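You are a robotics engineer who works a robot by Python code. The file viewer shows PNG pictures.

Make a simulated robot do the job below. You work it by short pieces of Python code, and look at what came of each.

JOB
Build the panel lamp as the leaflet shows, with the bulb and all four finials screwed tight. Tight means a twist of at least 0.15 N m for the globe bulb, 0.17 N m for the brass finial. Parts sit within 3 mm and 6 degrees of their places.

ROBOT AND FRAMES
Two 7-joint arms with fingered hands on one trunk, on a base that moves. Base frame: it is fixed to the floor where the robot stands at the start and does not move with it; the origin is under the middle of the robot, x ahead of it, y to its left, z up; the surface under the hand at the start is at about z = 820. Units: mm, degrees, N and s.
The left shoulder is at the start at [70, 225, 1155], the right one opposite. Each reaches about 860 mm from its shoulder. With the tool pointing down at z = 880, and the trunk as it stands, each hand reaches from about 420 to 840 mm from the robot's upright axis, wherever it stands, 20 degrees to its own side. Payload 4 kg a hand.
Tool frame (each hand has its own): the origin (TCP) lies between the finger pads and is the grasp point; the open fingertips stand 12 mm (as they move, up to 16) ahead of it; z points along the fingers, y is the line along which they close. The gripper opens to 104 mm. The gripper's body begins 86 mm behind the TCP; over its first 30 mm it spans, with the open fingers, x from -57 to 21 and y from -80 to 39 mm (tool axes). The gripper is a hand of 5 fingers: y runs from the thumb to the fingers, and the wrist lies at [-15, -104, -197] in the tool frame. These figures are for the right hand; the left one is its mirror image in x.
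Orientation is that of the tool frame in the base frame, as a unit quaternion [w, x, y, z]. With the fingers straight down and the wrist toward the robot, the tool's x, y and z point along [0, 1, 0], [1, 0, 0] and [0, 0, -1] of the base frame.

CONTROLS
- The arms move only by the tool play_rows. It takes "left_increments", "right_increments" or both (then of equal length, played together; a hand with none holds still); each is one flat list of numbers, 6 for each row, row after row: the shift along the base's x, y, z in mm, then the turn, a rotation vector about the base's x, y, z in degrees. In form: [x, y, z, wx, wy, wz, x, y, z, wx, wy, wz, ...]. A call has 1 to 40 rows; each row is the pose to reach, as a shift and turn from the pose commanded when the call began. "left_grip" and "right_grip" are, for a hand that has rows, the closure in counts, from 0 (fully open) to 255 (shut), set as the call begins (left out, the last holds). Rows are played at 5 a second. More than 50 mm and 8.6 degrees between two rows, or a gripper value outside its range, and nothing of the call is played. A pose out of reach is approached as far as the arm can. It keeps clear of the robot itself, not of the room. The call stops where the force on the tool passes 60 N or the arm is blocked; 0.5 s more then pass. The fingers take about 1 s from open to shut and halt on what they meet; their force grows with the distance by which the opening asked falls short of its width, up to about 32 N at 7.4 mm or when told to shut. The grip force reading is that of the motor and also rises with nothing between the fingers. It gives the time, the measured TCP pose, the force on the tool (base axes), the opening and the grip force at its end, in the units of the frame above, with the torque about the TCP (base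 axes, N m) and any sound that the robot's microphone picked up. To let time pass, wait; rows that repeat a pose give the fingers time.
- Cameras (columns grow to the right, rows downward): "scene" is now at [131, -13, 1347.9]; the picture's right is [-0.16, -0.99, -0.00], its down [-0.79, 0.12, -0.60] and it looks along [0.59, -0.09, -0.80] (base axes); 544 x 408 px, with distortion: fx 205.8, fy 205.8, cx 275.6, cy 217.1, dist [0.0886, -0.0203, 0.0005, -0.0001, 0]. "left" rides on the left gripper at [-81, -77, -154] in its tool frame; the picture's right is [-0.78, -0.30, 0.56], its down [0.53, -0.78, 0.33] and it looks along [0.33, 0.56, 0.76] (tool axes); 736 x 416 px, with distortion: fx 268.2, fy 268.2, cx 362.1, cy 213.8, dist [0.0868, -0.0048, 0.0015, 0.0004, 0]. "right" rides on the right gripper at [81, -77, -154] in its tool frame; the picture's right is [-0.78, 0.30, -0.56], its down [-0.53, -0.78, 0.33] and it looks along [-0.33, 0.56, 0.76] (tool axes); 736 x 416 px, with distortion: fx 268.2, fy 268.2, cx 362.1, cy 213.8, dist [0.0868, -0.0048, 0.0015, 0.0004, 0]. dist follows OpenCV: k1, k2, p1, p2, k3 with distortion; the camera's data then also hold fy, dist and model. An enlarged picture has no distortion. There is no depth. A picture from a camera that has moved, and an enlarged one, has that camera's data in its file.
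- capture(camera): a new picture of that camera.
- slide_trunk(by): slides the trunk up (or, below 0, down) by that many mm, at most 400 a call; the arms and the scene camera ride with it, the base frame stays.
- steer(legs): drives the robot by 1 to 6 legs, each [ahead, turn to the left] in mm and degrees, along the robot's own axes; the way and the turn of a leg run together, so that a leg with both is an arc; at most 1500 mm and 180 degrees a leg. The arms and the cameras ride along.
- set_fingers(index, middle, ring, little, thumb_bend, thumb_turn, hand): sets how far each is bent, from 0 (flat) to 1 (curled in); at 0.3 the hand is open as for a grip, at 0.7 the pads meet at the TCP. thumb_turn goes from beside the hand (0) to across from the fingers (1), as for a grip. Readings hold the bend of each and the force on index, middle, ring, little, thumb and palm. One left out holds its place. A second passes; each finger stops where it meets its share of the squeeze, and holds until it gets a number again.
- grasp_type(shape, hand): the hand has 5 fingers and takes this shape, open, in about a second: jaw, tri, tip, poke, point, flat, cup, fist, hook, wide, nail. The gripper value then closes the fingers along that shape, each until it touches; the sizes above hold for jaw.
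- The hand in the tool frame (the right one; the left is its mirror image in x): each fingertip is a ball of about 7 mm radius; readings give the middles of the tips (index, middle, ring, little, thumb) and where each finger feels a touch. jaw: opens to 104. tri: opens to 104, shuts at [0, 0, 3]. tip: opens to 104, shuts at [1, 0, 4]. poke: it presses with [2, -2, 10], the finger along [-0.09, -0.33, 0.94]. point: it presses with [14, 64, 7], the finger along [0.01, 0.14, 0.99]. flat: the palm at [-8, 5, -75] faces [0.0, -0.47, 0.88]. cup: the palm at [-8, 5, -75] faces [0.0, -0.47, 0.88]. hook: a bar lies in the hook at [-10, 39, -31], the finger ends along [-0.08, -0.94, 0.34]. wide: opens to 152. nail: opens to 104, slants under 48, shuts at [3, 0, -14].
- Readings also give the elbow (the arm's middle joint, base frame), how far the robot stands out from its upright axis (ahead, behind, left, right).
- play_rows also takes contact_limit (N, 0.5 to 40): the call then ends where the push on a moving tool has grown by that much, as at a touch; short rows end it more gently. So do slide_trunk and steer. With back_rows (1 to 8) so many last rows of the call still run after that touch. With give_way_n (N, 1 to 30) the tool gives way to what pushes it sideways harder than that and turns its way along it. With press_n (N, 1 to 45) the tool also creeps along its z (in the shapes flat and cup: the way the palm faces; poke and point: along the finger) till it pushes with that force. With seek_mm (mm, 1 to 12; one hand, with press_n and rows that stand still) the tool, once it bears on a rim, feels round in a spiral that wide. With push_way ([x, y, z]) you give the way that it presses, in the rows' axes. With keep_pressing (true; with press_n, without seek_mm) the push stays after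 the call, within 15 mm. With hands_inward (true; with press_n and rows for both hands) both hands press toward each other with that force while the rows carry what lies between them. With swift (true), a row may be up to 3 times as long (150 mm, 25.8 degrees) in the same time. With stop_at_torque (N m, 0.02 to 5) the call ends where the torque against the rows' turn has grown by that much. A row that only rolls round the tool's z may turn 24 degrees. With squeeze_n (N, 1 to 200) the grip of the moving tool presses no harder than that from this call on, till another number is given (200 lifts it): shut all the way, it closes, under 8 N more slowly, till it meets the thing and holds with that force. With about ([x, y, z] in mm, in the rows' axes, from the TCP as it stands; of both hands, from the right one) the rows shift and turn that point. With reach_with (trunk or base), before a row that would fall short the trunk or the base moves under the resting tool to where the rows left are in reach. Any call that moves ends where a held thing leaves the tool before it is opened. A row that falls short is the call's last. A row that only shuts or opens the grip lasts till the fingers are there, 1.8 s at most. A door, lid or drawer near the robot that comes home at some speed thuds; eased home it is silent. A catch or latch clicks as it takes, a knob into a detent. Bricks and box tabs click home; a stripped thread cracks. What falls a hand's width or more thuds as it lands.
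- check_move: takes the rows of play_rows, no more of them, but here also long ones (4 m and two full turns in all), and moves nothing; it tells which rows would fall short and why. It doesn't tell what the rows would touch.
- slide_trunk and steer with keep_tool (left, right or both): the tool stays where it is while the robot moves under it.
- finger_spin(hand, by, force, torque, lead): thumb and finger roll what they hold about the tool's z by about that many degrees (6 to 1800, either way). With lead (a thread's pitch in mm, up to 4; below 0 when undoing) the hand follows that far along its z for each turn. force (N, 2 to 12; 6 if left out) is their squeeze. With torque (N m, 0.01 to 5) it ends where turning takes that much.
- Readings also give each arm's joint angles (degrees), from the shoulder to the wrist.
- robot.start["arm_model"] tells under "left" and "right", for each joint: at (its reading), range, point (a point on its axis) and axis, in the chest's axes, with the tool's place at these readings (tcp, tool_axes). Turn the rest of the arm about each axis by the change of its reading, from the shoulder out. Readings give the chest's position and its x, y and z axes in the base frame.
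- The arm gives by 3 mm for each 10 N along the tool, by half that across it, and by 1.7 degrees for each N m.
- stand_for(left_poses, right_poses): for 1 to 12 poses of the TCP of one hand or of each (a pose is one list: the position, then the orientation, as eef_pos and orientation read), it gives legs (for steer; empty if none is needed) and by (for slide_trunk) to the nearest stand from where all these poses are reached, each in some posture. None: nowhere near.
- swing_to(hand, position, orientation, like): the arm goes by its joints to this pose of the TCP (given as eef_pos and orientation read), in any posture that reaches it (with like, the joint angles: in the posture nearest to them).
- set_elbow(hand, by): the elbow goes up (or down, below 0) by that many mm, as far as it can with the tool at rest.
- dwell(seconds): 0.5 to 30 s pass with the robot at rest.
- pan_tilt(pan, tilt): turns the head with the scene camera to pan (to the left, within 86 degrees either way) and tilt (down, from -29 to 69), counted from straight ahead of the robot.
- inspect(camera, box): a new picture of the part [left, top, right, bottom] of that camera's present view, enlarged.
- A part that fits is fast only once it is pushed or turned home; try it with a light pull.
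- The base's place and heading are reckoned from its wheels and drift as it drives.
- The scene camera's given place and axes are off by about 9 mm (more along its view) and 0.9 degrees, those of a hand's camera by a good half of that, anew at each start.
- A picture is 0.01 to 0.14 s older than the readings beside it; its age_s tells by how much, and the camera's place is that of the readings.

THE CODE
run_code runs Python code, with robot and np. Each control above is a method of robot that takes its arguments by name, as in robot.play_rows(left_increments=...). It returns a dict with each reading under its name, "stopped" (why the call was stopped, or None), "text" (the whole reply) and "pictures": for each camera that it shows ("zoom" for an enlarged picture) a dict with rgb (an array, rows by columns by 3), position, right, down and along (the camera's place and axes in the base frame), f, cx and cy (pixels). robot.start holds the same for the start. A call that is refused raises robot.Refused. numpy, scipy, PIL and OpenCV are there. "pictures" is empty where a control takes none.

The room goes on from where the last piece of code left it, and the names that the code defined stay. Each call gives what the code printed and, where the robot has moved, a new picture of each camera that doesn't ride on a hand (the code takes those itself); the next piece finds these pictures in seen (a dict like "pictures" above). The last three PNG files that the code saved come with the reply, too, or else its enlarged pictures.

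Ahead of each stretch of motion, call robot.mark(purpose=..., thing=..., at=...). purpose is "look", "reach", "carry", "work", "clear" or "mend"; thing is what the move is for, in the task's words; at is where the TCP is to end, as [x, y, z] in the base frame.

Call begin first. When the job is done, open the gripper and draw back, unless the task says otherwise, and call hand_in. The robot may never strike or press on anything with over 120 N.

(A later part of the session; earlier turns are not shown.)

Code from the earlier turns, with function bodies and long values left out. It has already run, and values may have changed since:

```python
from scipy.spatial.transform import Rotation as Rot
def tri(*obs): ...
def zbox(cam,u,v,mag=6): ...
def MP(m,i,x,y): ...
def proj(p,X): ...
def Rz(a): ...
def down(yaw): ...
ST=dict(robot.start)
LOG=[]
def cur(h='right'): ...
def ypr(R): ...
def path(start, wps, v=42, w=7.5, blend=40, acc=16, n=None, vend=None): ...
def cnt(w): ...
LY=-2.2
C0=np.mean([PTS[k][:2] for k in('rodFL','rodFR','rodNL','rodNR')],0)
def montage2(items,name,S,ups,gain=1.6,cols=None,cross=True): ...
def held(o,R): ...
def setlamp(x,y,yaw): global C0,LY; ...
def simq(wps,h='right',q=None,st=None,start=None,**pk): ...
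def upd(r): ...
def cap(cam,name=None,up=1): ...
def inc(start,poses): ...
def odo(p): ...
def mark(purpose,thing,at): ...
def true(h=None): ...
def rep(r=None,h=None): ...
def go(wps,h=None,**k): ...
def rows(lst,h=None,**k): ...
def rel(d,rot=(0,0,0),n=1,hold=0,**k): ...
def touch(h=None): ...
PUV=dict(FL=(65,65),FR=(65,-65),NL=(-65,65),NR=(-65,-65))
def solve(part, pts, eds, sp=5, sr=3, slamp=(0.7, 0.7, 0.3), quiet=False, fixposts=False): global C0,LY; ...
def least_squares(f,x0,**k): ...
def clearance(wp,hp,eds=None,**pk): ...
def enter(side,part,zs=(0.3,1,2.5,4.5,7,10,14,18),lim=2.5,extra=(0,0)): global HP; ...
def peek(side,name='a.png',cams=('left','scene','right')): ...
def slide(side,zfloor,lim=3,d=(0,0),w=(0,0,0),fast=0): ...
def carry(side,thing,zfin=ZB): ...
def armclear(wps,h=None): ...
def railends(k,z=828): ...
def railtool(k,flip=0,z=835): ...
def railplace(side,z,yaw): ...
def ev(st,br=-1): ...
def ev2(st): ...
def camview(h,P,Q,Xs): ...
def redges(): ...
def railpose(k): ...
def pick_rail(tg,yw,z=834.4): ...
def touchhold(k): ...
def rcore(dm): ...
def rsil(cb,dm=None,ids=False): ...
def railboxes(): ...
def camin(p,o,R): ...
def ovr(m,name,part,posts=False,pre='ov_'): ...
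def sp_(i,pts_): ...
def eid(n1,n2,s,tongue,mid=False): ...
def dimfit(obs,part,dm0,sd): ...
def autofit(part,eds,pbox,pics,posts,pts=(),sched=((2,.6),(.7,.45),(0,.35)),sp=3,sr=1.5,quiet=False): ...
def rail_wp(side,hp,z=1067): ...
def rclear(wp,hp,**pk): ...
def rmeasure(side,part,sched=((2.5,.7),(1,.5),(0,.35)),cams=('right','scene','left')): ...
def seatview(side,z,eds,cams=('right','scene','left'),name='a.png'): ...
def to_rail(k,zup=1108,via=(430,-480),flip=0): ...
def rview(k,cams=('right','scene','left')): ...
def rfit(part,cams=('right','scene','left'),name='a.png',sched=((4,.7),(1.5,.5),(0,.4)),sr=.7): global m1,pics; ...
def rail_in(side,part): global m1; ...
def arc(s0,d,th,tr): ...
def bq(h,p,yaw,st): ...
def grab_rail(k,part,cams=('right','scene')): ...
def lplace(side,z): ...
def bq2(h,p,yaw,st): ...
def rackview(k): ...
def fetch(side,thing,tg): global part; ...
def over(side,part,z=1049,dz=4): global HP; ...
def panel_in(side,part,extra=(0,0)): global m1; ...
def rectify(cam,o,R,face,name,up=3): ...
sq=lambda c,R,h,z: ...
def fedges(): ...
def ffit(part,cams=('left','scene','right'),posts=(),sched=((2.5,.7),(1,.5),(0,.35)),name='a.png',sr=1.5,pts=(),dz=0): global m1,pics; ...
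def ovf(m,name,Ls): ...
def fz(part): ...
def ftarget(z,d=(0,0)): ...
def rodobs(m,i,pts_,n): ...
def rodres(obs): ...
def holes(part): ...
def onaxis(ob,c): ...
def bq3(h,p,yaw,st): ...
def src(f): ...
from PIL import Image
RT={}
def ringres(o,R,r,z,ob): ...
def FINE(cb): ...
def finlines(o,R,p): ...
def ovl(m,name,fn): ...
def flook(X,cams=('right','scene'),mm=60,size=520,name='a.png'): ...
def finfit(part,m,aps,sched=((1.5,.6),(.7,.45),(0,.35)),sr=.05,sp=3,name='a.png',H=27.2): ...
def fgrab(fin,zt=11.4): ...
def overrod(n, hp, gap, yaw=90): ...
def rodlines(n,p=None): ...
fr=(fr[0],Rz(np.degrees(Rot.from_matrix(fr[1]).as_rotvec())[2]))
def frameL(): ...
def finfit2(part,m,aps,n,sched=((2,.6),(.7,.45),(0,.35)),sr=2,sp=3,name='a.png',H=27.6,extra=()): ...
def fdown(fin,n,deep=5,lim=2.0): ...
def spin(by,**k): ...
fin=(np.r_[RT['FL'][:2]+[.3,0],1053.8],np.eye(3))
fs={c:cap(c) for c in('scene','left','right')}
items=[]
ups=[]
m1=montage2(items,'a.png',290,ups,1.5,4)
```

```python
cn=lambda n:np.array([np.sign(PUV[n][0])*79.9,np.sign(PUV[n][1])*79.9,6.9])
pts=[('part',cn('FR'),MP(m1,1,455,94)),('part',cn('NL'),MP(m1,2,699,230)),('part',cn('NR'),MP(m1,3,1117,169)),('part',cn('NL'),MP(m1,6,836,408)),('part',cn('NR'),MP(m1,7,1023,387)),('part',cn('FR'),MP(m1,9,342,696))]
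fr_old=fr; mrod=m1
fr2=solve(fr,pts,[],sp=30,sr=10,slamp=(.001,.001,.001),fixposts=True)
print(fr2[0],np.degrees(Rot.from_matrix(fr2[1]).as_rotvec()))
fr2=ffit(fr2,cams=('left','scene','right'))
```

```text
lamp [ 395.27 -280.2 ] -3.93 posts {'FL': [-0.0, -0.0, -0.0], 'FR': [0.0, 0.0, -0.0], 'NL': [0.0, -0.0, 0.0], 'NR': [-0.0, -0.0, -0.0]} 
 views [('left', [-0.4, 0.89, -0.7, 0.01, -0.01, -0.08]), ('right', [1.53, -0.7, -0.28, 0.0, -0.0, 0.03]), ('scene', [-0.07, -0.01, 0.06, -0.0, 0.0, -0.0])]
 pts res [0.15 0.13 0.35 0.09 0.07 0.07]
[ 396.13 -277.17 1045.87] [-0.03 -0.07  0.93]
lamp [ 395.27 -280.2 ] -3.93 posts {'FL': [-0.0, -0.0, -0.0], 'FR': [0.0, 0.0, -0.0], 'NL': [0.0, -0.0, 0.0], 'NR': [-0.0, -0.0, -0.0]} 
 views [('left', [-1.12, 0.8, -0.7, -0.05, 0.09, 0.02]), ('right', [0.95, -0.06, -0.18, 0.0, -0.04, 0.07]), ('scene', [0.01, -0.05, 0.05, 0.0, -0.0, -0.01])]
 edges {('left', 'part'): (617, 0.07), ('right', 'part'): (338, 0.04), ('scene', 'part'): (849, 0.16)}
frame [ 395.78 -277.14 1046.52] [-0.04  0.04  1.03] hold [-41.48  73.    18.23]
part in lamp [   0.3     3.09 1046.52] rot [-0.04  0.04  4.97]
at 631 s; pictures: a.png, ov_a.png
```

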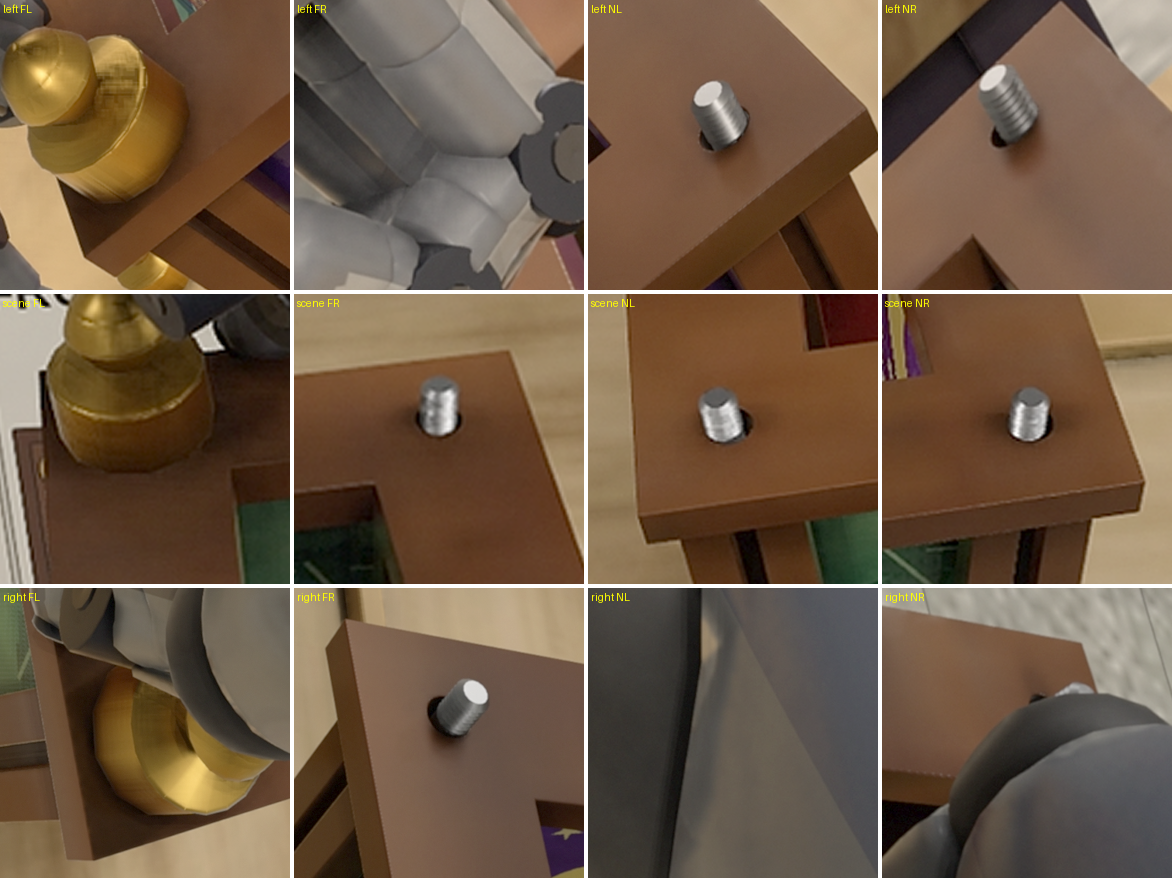

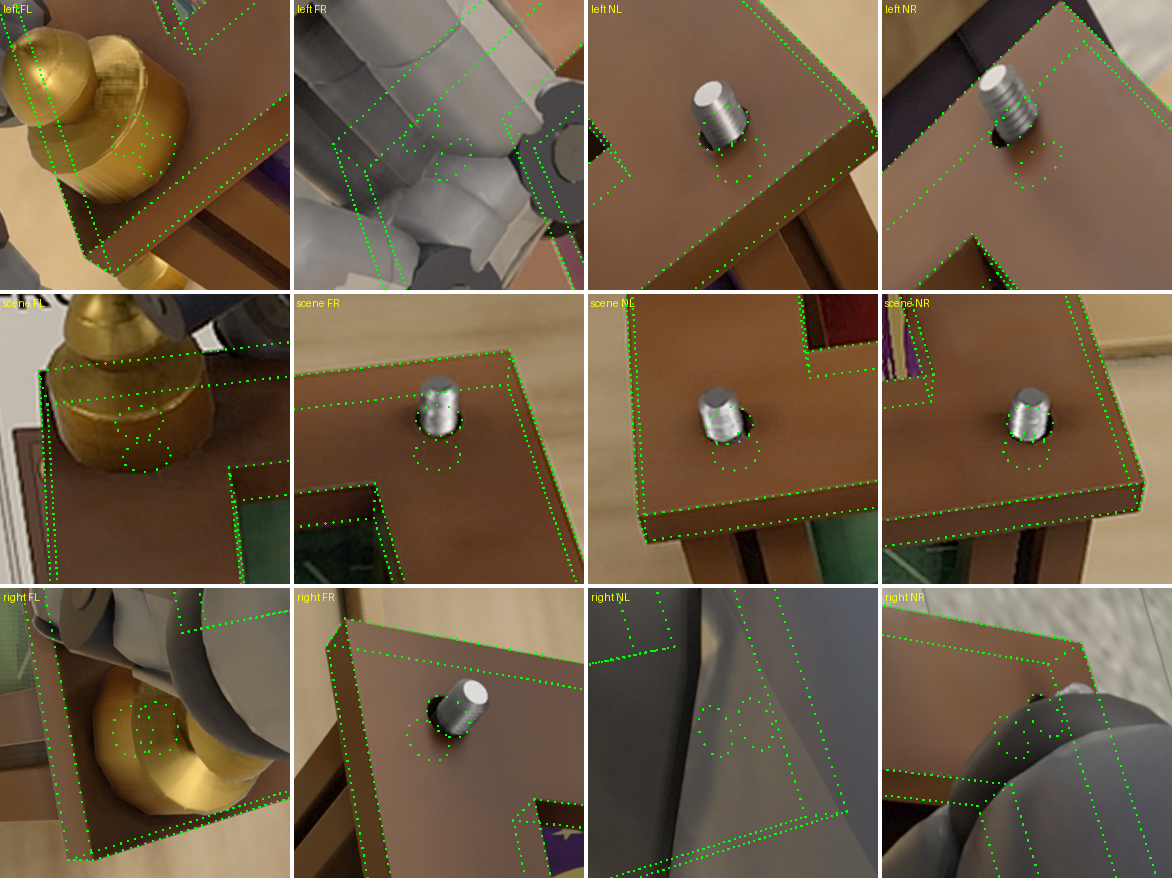

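```python
ob={'FR':[MP(m1,5,440,383),MP(m1,9,476,692)],'NL':[MP(m1,2,708,93),MP(m1,6,716,398)],'NR':[MP(m1,3,992,75),MP(m1,7,1030,396)]}
RT0=dict(RT); RN={}
for n in ob:
    X,e=tri(*ob[n]); RN[n]=X; print(n,X.round(2),e)
def f(x): return np.concatenate([(Rz(x[2])[:2,:2]@(RT0[n][:2]-C0)+C0+x[:2])-RN[n][:2] for n in RN])
s=least_squares(f,[0,0,5]); print(s.x,s.fun)
for n in RT: RT[n]=np.r_[Rz(s.x[2])[:2,:2]@(RT0[n][:2]-C0)+C0+s.x[:2],1061.0]
setlamp(*(C0+s.x[:2]),LY+s.x[2]); fr=(fr2[0],Rz(1.03)); print(RT,C0,LY)
fin=(np.r_[RT['FL'][:2],1053.8],np.eye(3))
m1=flook(fin[0]+[0,0,8],cams=('right','scene','left'),mm=50,size=480); ovl(m1,'a.png',lambda p:finlines(*fin,p))
```

```text
FR [ 461.32 -340.6  1061.37] [0.1, 0.1]
NL [ 329.35 -212.42 1061.17] [0.0, 0.0]
NR [ 331.24 -342.37 1061.38] [0.1, 0.1]
[0.73 4.   5.07] [-0.    0.01  0.01  0.03 -0.   -0.03]
{'FL': array([ 459.52, -210.63, 1061.  ]), 'FR': array([ 461.31, -340.59, 1061.  ]), 'NL': array([ 329.36, -212.39, 1061.  ]), 'NR': array([ 331.24, -342.4 , 1061.  ])} [ 395.99 -276.2 ] 1.1353717996307648
at 634 s; pictures: a.png, ov_a.png
```

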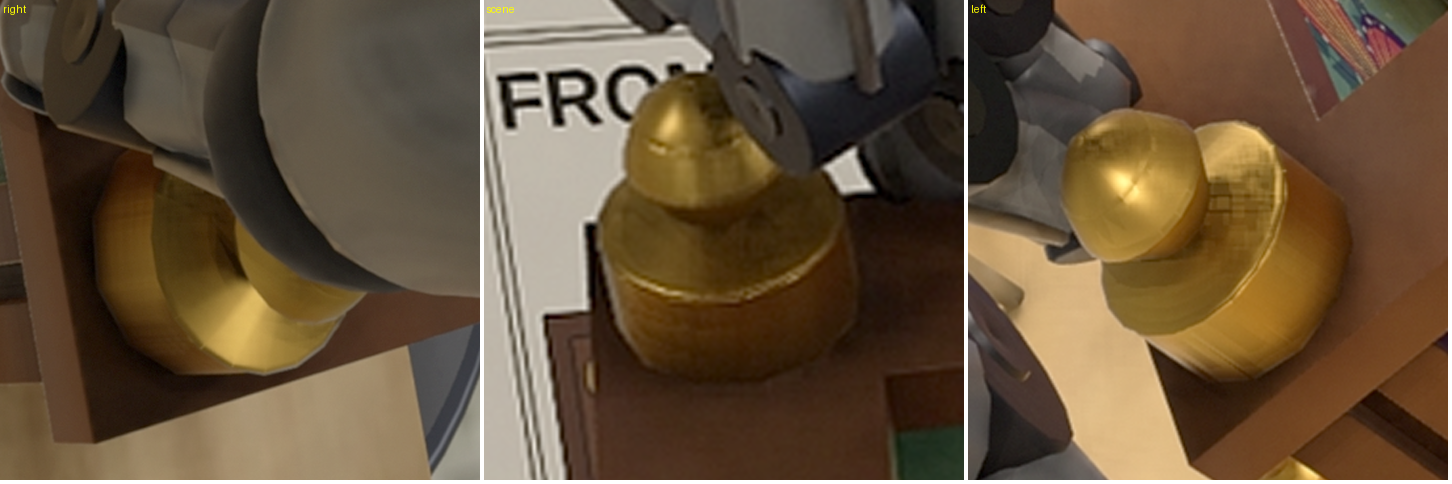

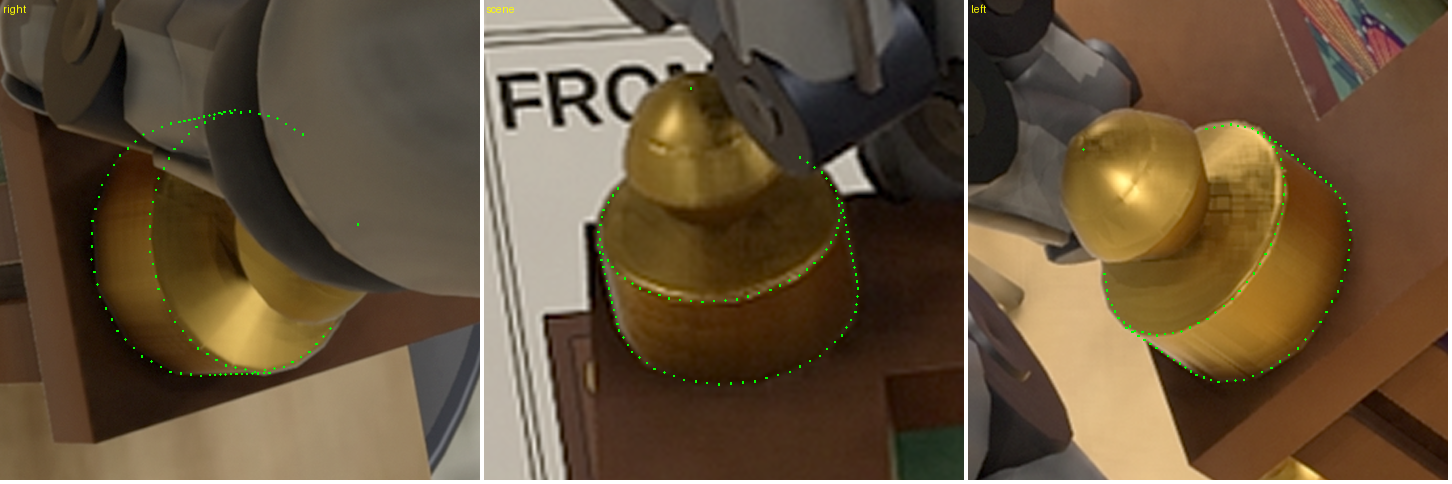

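```python
print(robot.check_move(right_increments=[0,0,0,0,0,0])['text'])
P,Q=cur('right'); print(P,ypr(Q), [odo(P+Q@np.array(t)) for t in ST['right_fingertips']])
print(robot.check_move(right_increments=[0,0,8,0,0,0, 0,0,20,0,0,0, 0,0,40,0,0,0])['text'])
print(robot.check_move(right_increments=[1,-1,8,0,0,1, 3,-2,20,0,0,4, 3,-3,40,0,0,10])['text'])
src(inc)
```

```text
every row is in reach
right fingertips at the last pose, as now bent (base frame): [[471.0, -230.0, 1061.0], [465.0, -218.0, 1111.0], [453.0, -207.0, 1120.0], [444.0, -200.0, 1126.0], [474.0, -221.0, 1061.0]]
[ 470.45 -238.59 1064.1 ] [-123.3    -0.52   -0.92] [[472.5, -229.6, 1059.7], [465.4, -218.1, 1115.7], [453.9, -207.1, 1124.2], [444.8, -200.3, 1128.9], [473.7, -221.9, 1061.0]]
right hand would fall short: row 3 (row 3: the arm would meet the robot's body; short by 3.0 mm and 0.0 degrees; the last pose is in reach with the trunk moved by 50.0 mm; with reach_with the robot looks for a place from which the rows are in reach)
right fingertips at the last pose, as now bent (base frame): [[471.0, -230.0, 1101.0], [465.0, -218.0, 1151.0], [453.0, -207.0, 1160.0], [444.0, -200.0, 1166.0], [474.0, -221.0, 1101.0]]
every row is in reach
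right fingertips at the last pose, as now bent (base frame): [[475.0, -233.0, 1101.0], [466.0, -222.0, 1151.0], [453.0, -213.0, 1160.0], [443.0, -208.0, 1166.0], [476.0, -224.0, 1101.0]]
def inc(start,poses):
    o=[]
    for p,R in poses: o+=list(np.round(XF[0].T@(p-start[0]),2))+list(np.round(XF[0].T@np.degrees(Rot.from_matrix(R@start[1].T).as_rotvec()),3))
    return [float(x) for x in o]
at 637 s; pictures: scene
```

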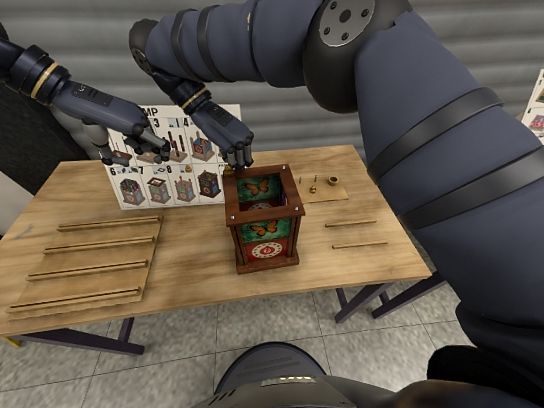

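```python
P,Q=cur('right')
A=np.r_[RT['FL'][:2],1105.]
wps=[(P+[3,-3,36],down(-113)),(P+[0,-20,52],down(-60)),(P+[-5,-10,52],down(20)),(A,down(85))]
ps=path((P,Q),wps,blend=15,w=8); print(len(ps)); print(np.array([np.r_[p.round(),ypr(R)[0]] for p,R in ps])[:8])
print(simq(wps,blend=15,w=8)[::4].round())
go(wps,check=True,base=(P,Q),blend=15,w=8)
```

```text
29
[[ 471.   -239.   1074.   -120.57]
 [ 473.   -241.   1094.   -114.65]
 [ 473.   -244.   1102.   -106.84]
 [ 473.   -246.   1104.    -99.  ]
 [ 472.   -249.   1107.    -91.17]
 [ 472.   -251.   1109.    -83.33]
 [ 471.   -254.   1111.    -75.49]
 [ 471.   -256.   1114.    -67.65]]
[[ 114.  -15. -125.   48.  129. -115.  170.]
 [ 123.  -10. -122.   64.  118. -108.  148.]
 [ 129.   -1. -119.   84.  106.  -95.  129.]
 [ 131.    8. -116.   98.   93.  -80.  110.]
 [ 129.   19. -114.  105.   85.  -65.   85.]
 [ 122.   26. -109.  105.   91.  -52.   48.]
 [ 112.   27. -100.   96.  109.  -52.    1.]
 [ 105.   24.  -93.   87.  119.  -60.  -26.]]
29 rows: right hand would fall short: row 24 (row 24: the arm would meet the robot's body; short by 3.0 mm and 184.0 degrees; another posture of the arm reaches the last pose; with reach_with the robot looks for a place from which the rows are in reach)
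right fingertips at the last pose, as now bent (base frame): [[458.0, -196.0, 1101.0], [468.0, -203.0, 1152.0], [484.0, -208.0, 1161.0], [495.0, -209.0, 1167.0], [459.0, -205.0, 1101.0]]
at 639 s; pictures: scene
```

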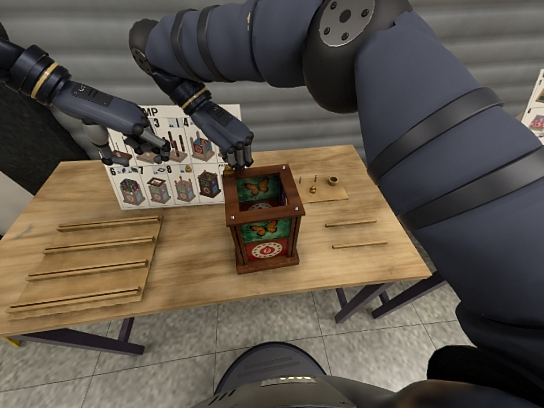

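```python
P,Q=cur('right')
wps=[(P+[3,-3,36],down(-113)),(P+[0,-14,48],down(-70)),(P+[-5,-5,48],down(-15))]
r=go(wps,check=True,base=(P,Q),blend=15,w=8)
if 'every row is in reach' in r['text']:
    mark('mend','brass finial',wps[-1][0])
    go(wps,base=(P,Q),blend=15,w=8)
    print(ST['right_elbow'])
```

```text
16 rows: every row is in reach
right fingertips at the last pose, as now bent (base frame): [[469.0, -230.0, 1109.0], [460.0, -239.0, 1160.0], [453.0, -254.0, 1169.0], [449.0, -265.0, 1175.0], [460.0, -230.0, 1109.0]]
t=644.1 stop=None pos=[ 464.9  -243.23 1112.2 ] ypr=[-15.21  -0.18  -0.14] F=[0.2, -0.4, -0.7] T=[-0.01, -0.01, 0.01] open=0.4 gf=6.0 ff=[0.1, 0.0, 0.0, 0.0, 0.0, 0.0] q=[120, 14, -104, 102, 81, -85, 101] chest=1196.9
   > right joints allow a turn about the tool's z of: [100.0, -180.0]
[ 289.3 -529.7 1360.1]
at 644 s; pictures: scene
```

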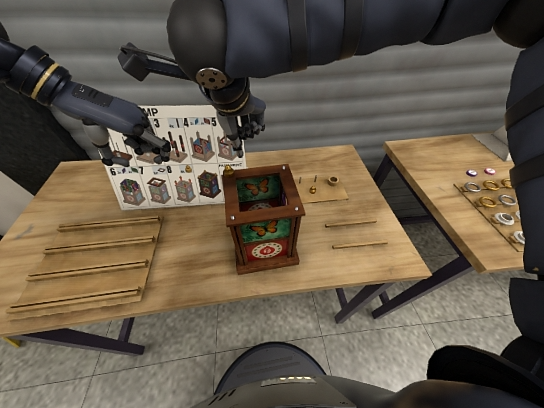

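```python
r=upd(robot.grasp_type(shape='tri',hand='right')); rep(r); touch()
fr2=ffit(fr,cams=('left','scene','right'))
```

```text
t=647.0 stop=None pos=[ 465.2  -242.93 1112.  ] ypr=[-15.21  -0.25  -0.05] F=[-0.4, -0.1, -0.3] T=[0.01, 0.01, 0.04] open=96.4 gf=0.0 ff=[0.1, 0.1, 0.0, 0.0, 0.0, 0.0] q=[120, 14, -104, 102, 81, -85, 101] chest=1196.9
['right_fingertips: [[7.1, 53.4, 3.7], [-8.7, 56.6, 3.8], [-24.6, -6.7, -55.7], [-36.1, -7.5, -62.2], [0.7, -55.9, 2.6]]']
lamp [ 395.99 -276.2 ] 1.14 posts {'FL': [-0.0, -0.0, -0.0], 'FR': [0.0, 0.0, -0.0], 'NL': [0.0, -0.0, 0.0], 'NR': [-0.0, -0.0, -0.0]} 
 views [('left', [-0.9, 0.57, -0.54, 0.0, 0.1, -0.0]), ('right', [0.79, 1.2, -0.36, -0.0, -0.01, 0.04]), ('scene', [0.01, -0.11, 0.06, -0.0, -0.01, -0.01])]
 edges {('left', 'part'): (663, 0.07), ('right', 'part'): (217, 0.07), ('scene', 'part'): (844, 0.15)}
frame [ 395.84 -277.2  1046.62] [-0.    0.    1.05] hold [-50.86 -58.43  64.48]
part in lamp [  -0.17   -0.99 1046.62] rot [-0.    0.   -0.08]
at 647 s; pictures: scene, a.png, ov_a.png
```

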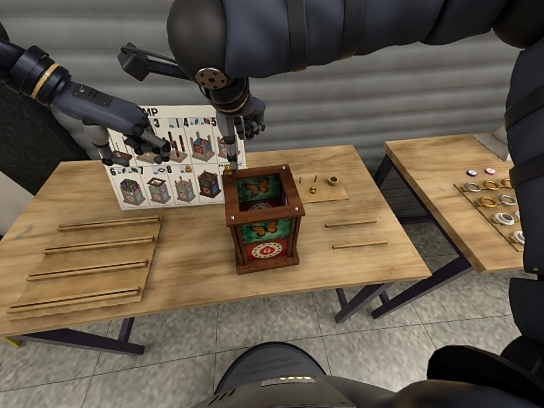

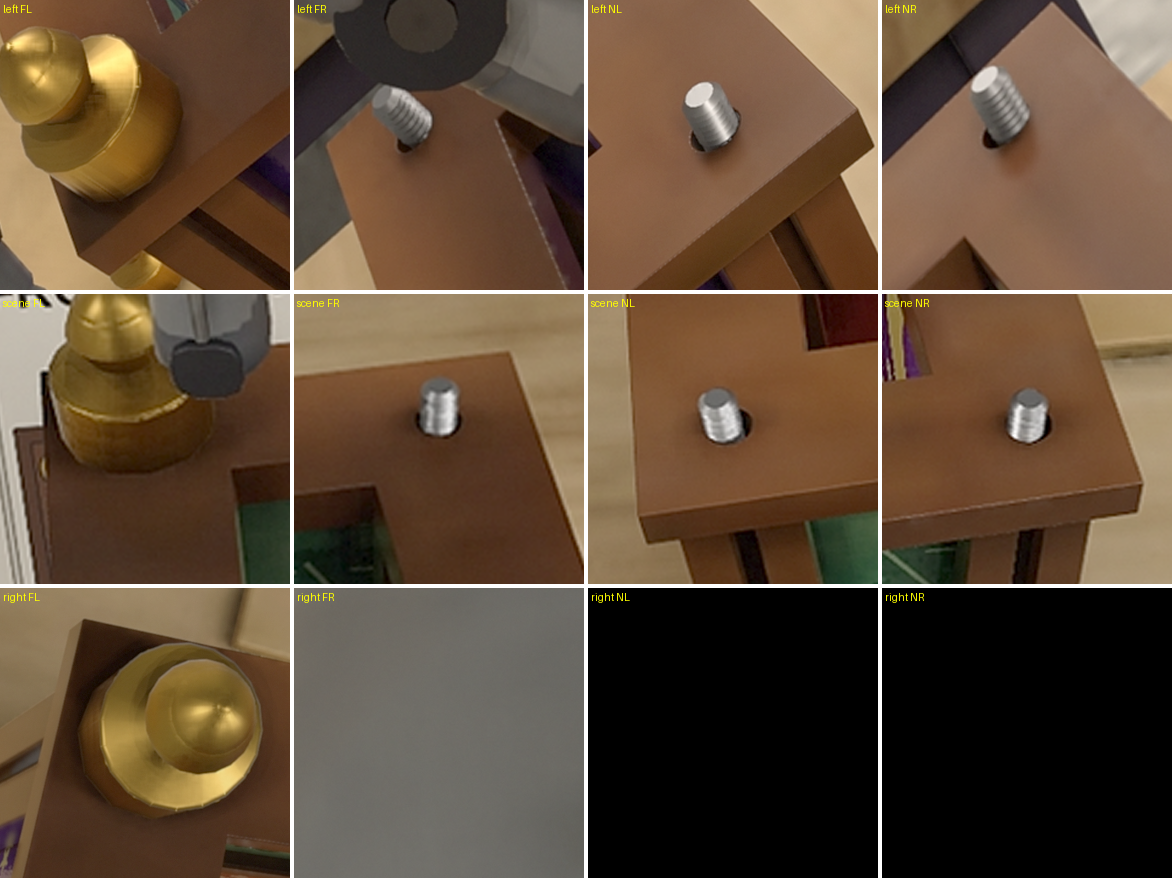

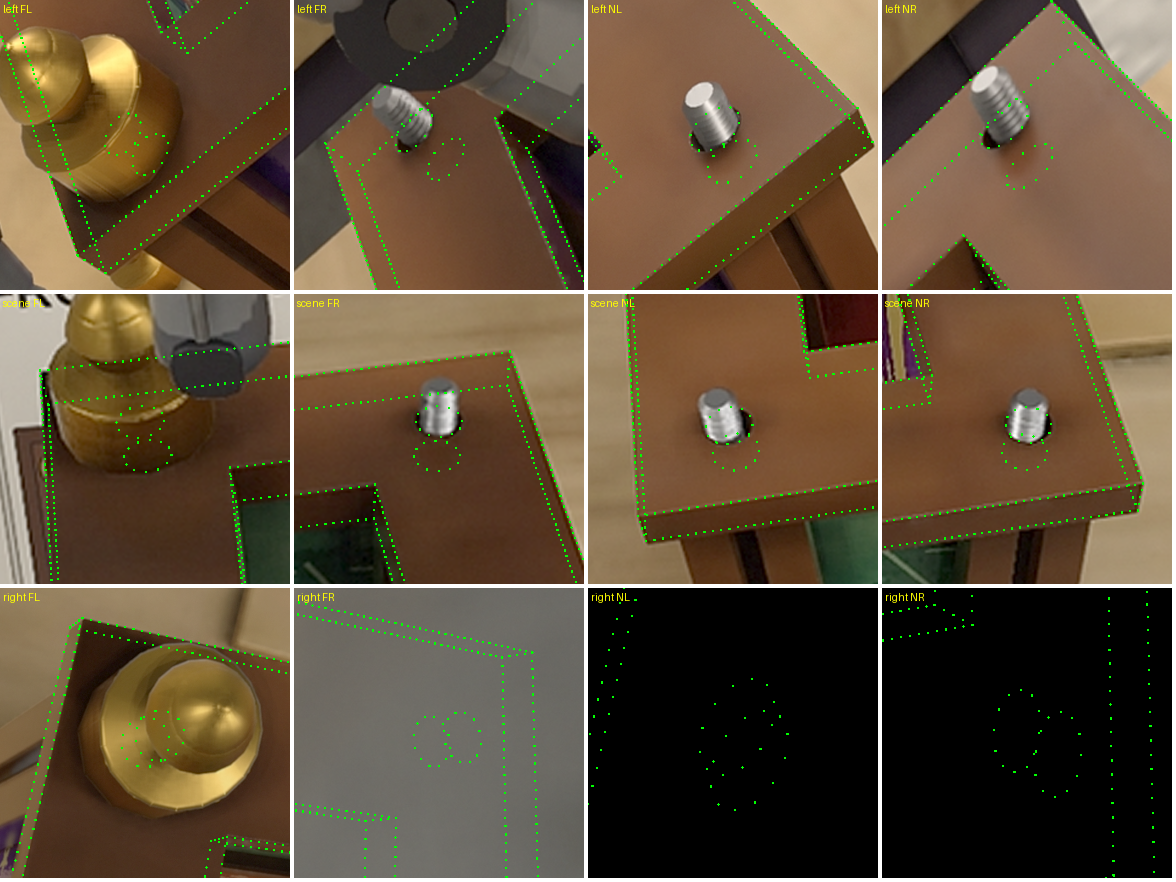

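```python
fr=(fr2[0],Rz(1.05)); ZF=fr[0][2]+7
A=np.r_[RT['FL'][:2],ZF+11.5]
wps=[(A+[0,-3,42],down(70)),(A+[0,0,28],down(85)),(A+[0,0,4],down(85))]
r=go(wps,check=True,blend=15,w=8)
if 'every row is in reach' in r['text']:
    mark('mend','brass finial',A)
    go(wps,blend=15,w=8,grip=cnt(36)); touch()
    fin=(np.r_[RT['FL'][:2],ZF+.2],np.eye(3))
    m1=flook(fin[0]+[0,0,8],cams=('right','scene','left'),mm=64,size=480); ovl(m1,'a.png',lambda p:finlines(*fin,p))
```

```text
16 rows: every row is in reach
right fingertips at the last pose, as now bent (base frame): [[456.0, -144.0, 1066.0], [473.0, -144.0, 1066.0], [484.0, -208.0, 1126.0], [495.0, -210.0, 1132.0], [455.0, -256.0, 1069.0]]
t=650.6 stop=None pos=[ 458.09 -209.74 1070.6 ] ypr=[85.09 -0.11  0.01] F=[0.2, -0.9, 0.3] T=[-0.03, 0.01, 0.01] open=35.1 gf=0.1 ff=[0.1, 0.1, 0.1, 0.1, 0.0, 0.1] q=[98, 24, -88, 89, 111, -61, -24] chest=1193.0
   > right joints allow a turn about the tool's z of: [200.0, -90.0]
['right_fingertips: [[8.3, 24.8, 3.7], [-8.6, 24.6, 4.1], [-24.9, -7.1, -54.7], [-36.1, -7.5, -62.2], [-0.6, -25.5, 2.5]]']
at 651 s; pictures: scene, a.png, ov_a.png
```

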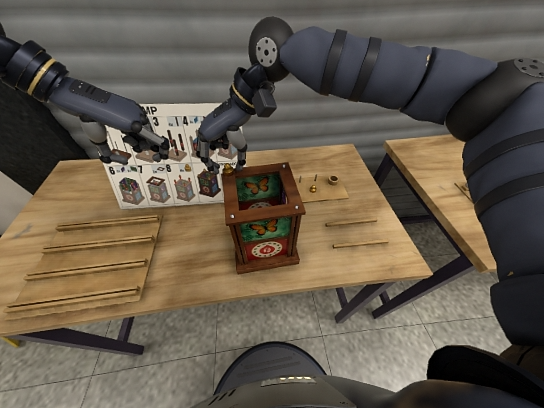

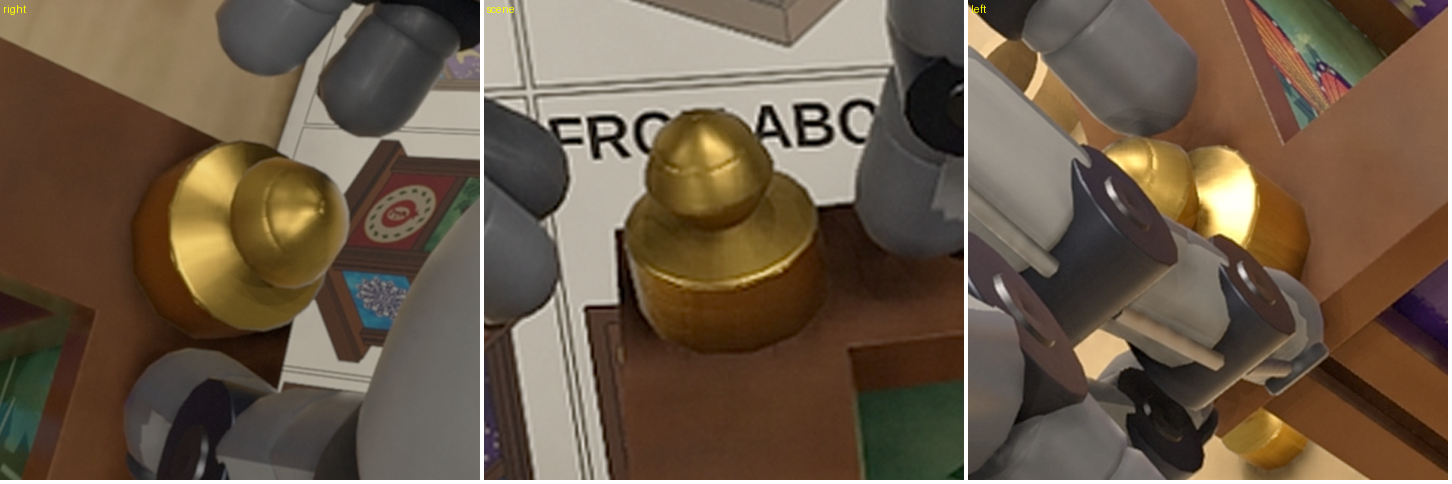

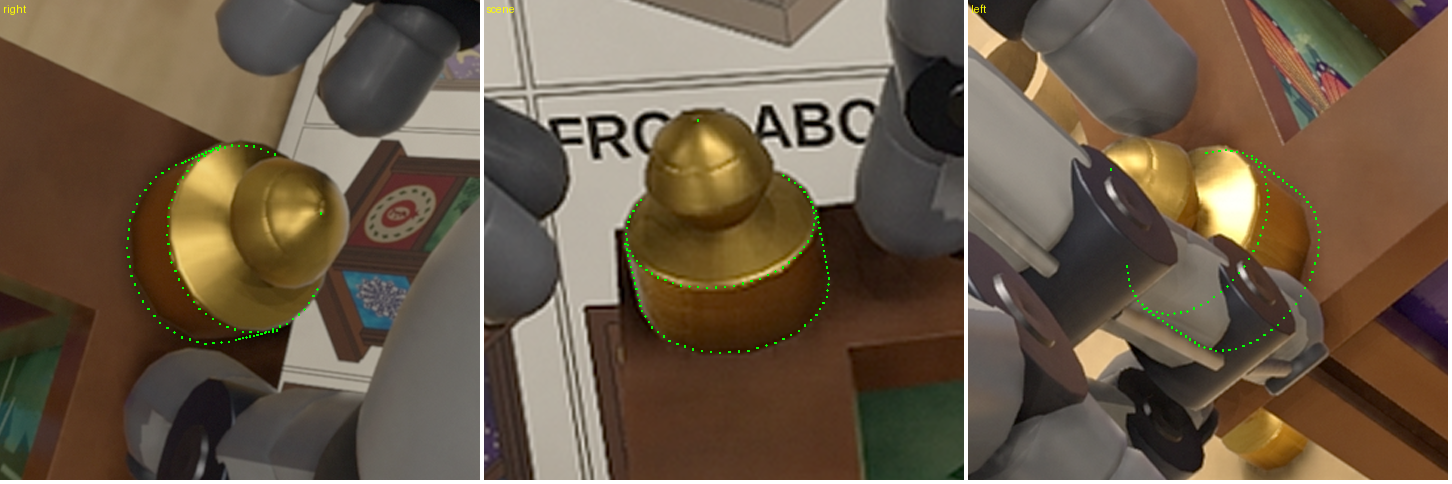

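```python
fin=finfit2(fin,m1,[(0,(324,207)),(1,(696,118))],'FL',sched=((2.5,.6),(1.2,.5),(.6,.4),(0,.35)),sr=.5); print(fin[0][2]-ZF)
```

```text
lamp [ 395.99 -276.2 ] 1.14 posts {'FL': [-0.0, -0.0, -0.0], 'FR': [0.0, 0.0, -0.0], 'NL': [0.0, -0.0, 0.0], 'NR': [-0.0, -0.0, -0.0]} 
 views [('left', [-0.94, 0.74, -0.41, -0.0, 0.04, 0.01]), ('right', [-0.69, -1.04, 1.5, -0.0, -0.02, 0.15]), ('scene', [0.09, -0.08, 0.02, -0.0, -0.01, -0.0])]
 pts res [0.13 0.23]
 edges {('left', 'part'): (22, 0.15), ('left', 'lamp'): (456, 0.07), ('right', 'part'): (78, 0.12), ('right', 'lamp'): (155, 0.08), ('scene', 'part'): (30, 0.11), ('scene', 'lamp'): (586, 0.14)}
finial [ 460.   -210.54 1053.55] from rod tip [ 0.48  0.09 -7.45] tilt [-1. -0.] in tool [-1.88 -0.4  17.59] TCP [ 458.13 -210.01 1071.13]
-0.0727630158842203
at 651 s; pictures: ov_a.png
```

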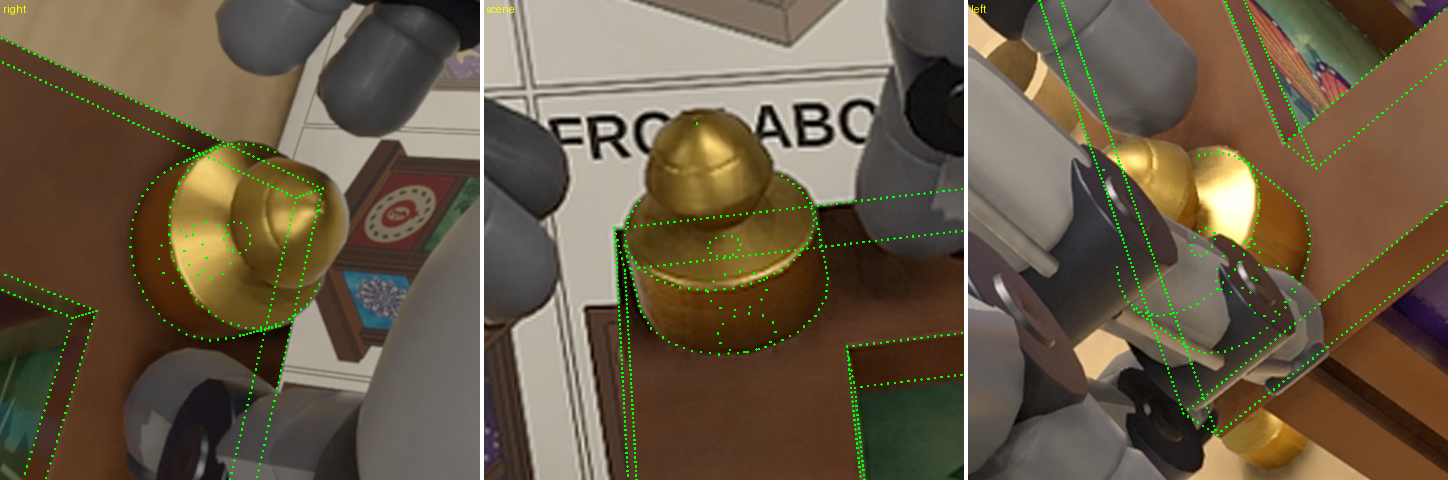

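```python
hp=held(*fin)[0]; P,Q=true(); d=Q@(hp-[-.3,0,11.3]); print('move',d.round(2))
rel(d,n=2,hold=1,contact_limit=3)
rows([[0,0,0]]*3,grip=255,squeeze_n=22); touch(); print(ST['right_mean force'])
m1=flook(fin[0]+[0,0,8],cams=('right','scene','left'),mm=64,size=480); ovl(m1,'a.png',lambda p:finlines(*fin,p))
```

```text
move [ 1.55 -0.52 -6.28]
t=651.5 stop=None pos=[ 458.48 -210.65 1065.1 ] ypr=[85.09 -0.11  0.01] F=[0.5, -0.6, 1.8] T=[-0.07, 0.03, 0.04] open=35.7 gf=0.0 ff=[0.0, 0.1, 0.0, 0.0, 1.9, 0.0] q=[97, 24, -88, 89, 111, -61, -24] chest=1193.1
   > right joints allow a turn about the tool's z of: [200.0, -90.0]
t=653.6 stop=None pos=[ 459.68 -210.76 1064.1 ] ypr=[85.09  0.11 -0.01] F=[0.0, -1.8, 0.1] T=[0.15, -0.04, -0.01] open=12.8 gf=21.9 ff=[7.4, 11.6, 0.1, 0.0, 20.6, 0.1] q=[97, 25, -88, 89, 111, -60, -24] chest=1193.0
   > right joints allow a turn about the tool's z of: [200.0, -90.0]
['right_fingertips: [[9.8, 9.9, 2.9], [-8.3, 12.0, 3.4], [-24.2, -6.9, -63.3], [-36.2, -8.3, -68.0], [0.6, -12.4, 2.0]]', 'right_touch: [[6.9, 10.2, 5.2], [-4.6, 11.5, 10.4], -, -, [1.6, -11.2, 2.2]]']
[-0.01, -0.86, 1.21]
at 654 s; pictures: scene, a.png, ov_a.png
```

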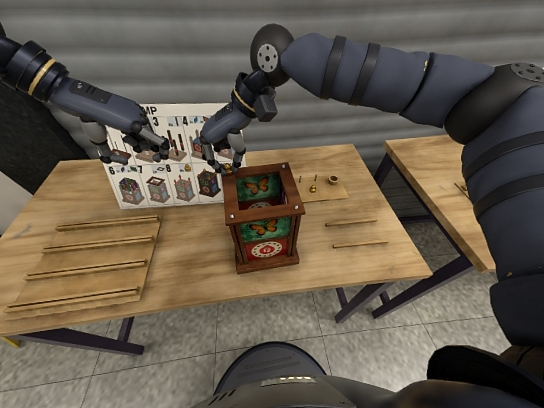

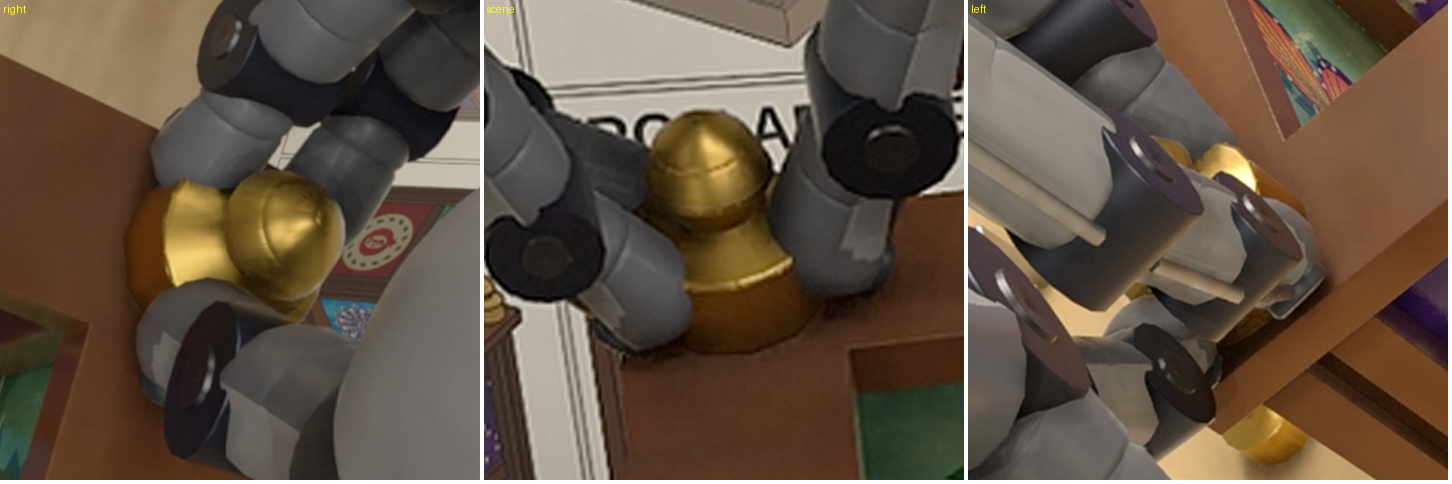

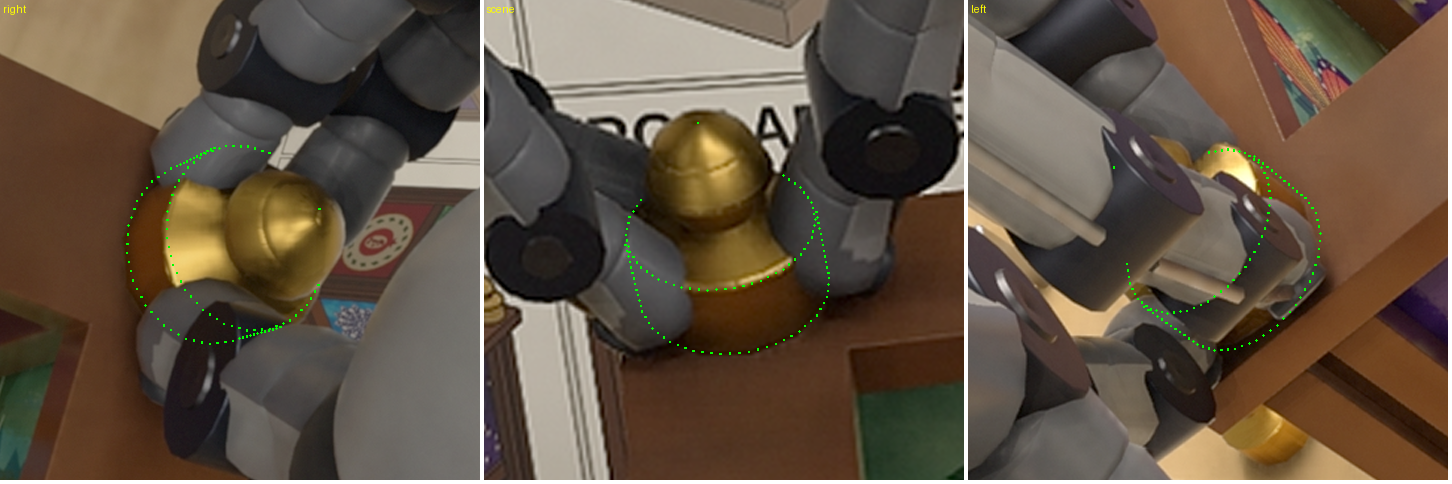

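```python
def twist(tot,step=2.,tq=.24,dz=0.,**k):
    n=int(round(tot/step)); r=rows([[0,0,dz*min(1,i/3),0,0,-step*i] for i in range(1,n+1)],stop_at_torque=tq,**k); touch(); return r
mark('work','brass finial',true()[0])
twist(30,dz=.4)
m1=flook(fin[0]+[0,0,8],cams=('right','scene','left'),mm=64,size=480)
```

```text
t=657.1 stop=None pos=[ 464.67 -211.32 1065.7 ] ypr=[54.89  0.14  0.07] F=[8.2, -2.3, 2.5] T=[-0.09, -0.09, -0.05] open=5.3 gf=22.1 ff=[11.9, 0.0, 0.0, 0.0, 22.9, 0.1] q=[105, 26, -97, 100, 90, -52, 22] chest=1195.5
   > right joints allow a turn about the tool's z of: [170.0, -120.0]
['right_fingertips: [[9.4, 11.0, 3.6], [-8.8, 5.0, 0.7], [-25.1, -3.7, -65.9], [-36.5, -5.0, -70.7], [-5.7, -1.4, -1.3]]', 'right_touch: [[9.2, 9.8, 4.3], -, -, -, [-5.0, -1.5, 4.2]]']
at 657 s; pictures: scene, a.png
```

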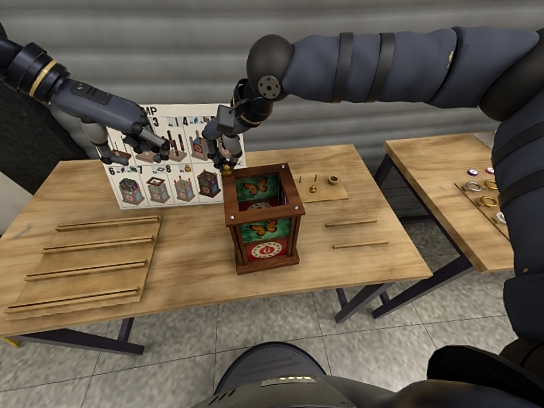

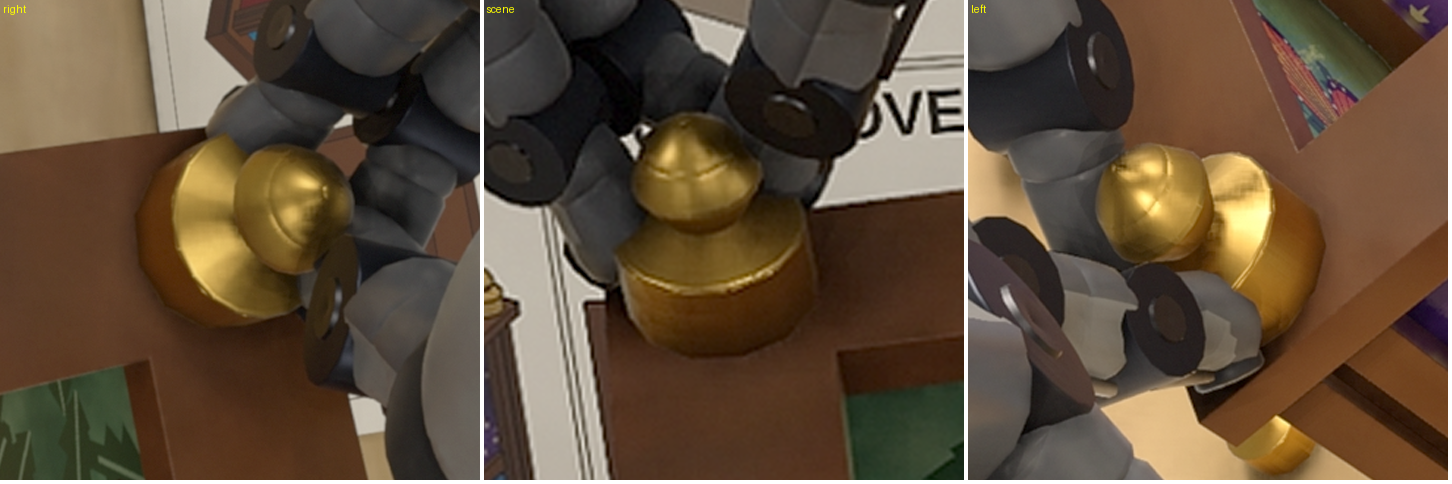

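```python
mark('mend','brass finial',true()[0])
rows([[0,0,0]]*4,grip=cnt(38),squeeze_n=8); touch(); print(ST['right_mean force'])
fr2=ffit(fr,cams=('left','scene','right'),sched=((4,.8),(2,.6),(1,.5),(0,.35)))
```

```text
t=659.9 stop=None pos=[ 464.17 -211.92 1066.7 ] ypr=[54.53 -0.11 -0.33] F=[0.9, 0.2, 0.1] T=[0.0, 0.0, -0.01] open=40.3 gf=0.1 ff=[0.0, 0.1, 0.0, 0.1, 0.0, 0.0] q=[105, 26, -97, 100, 90, -52, 22] chest=1195.3
   > right joints allow a turn about the tool's z of: [170.0, -120.0]
['right_fingertips: [[9.2, 26.1, 3.4], [-7.6, 26.0, 4.2], [-24.9, -7.3, -55.2], [-35.6, -8.7, -61.9], [-1.1, -26.9, 2.7]]']
[0.66, 0.62, 0.35]
lamp [ 395.99 -276.2 ] 1.14 posts {'FL': [-0.0, -0.0, -0.0], 'FR': [0.0, 0.0, -0.0], 'NL': [0.0, -0.0, 0.0], 'NR': [-0.0, -0.0, -0.0]} 
 views [('left', [-0.34, 0.8, 0.01, -0.03, 0.07, -0.0]), ('right', [-0.08, 0.74, -0.09, 0.0, -0.0, 0.03]), ('scene', [0.03, -0.1, 0.01, -0.0, -0.0, -0.0])]
 edges {('left', 'part'): (596, 0.09), ('right', 'part'): (199, 0.06), ('scene', 'part'): (862, 0.17)}
frame [ 396.   -276.33 1046.49] [0.01 0.06 1.66] hold [ 18.62 -92.94  20.2 ]
part in lamp [   0.01   -0.13 1046.49] rot [0.01 0.06 0.52]
at 660 s; pictures: scene, a.png, ov_a.png
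```

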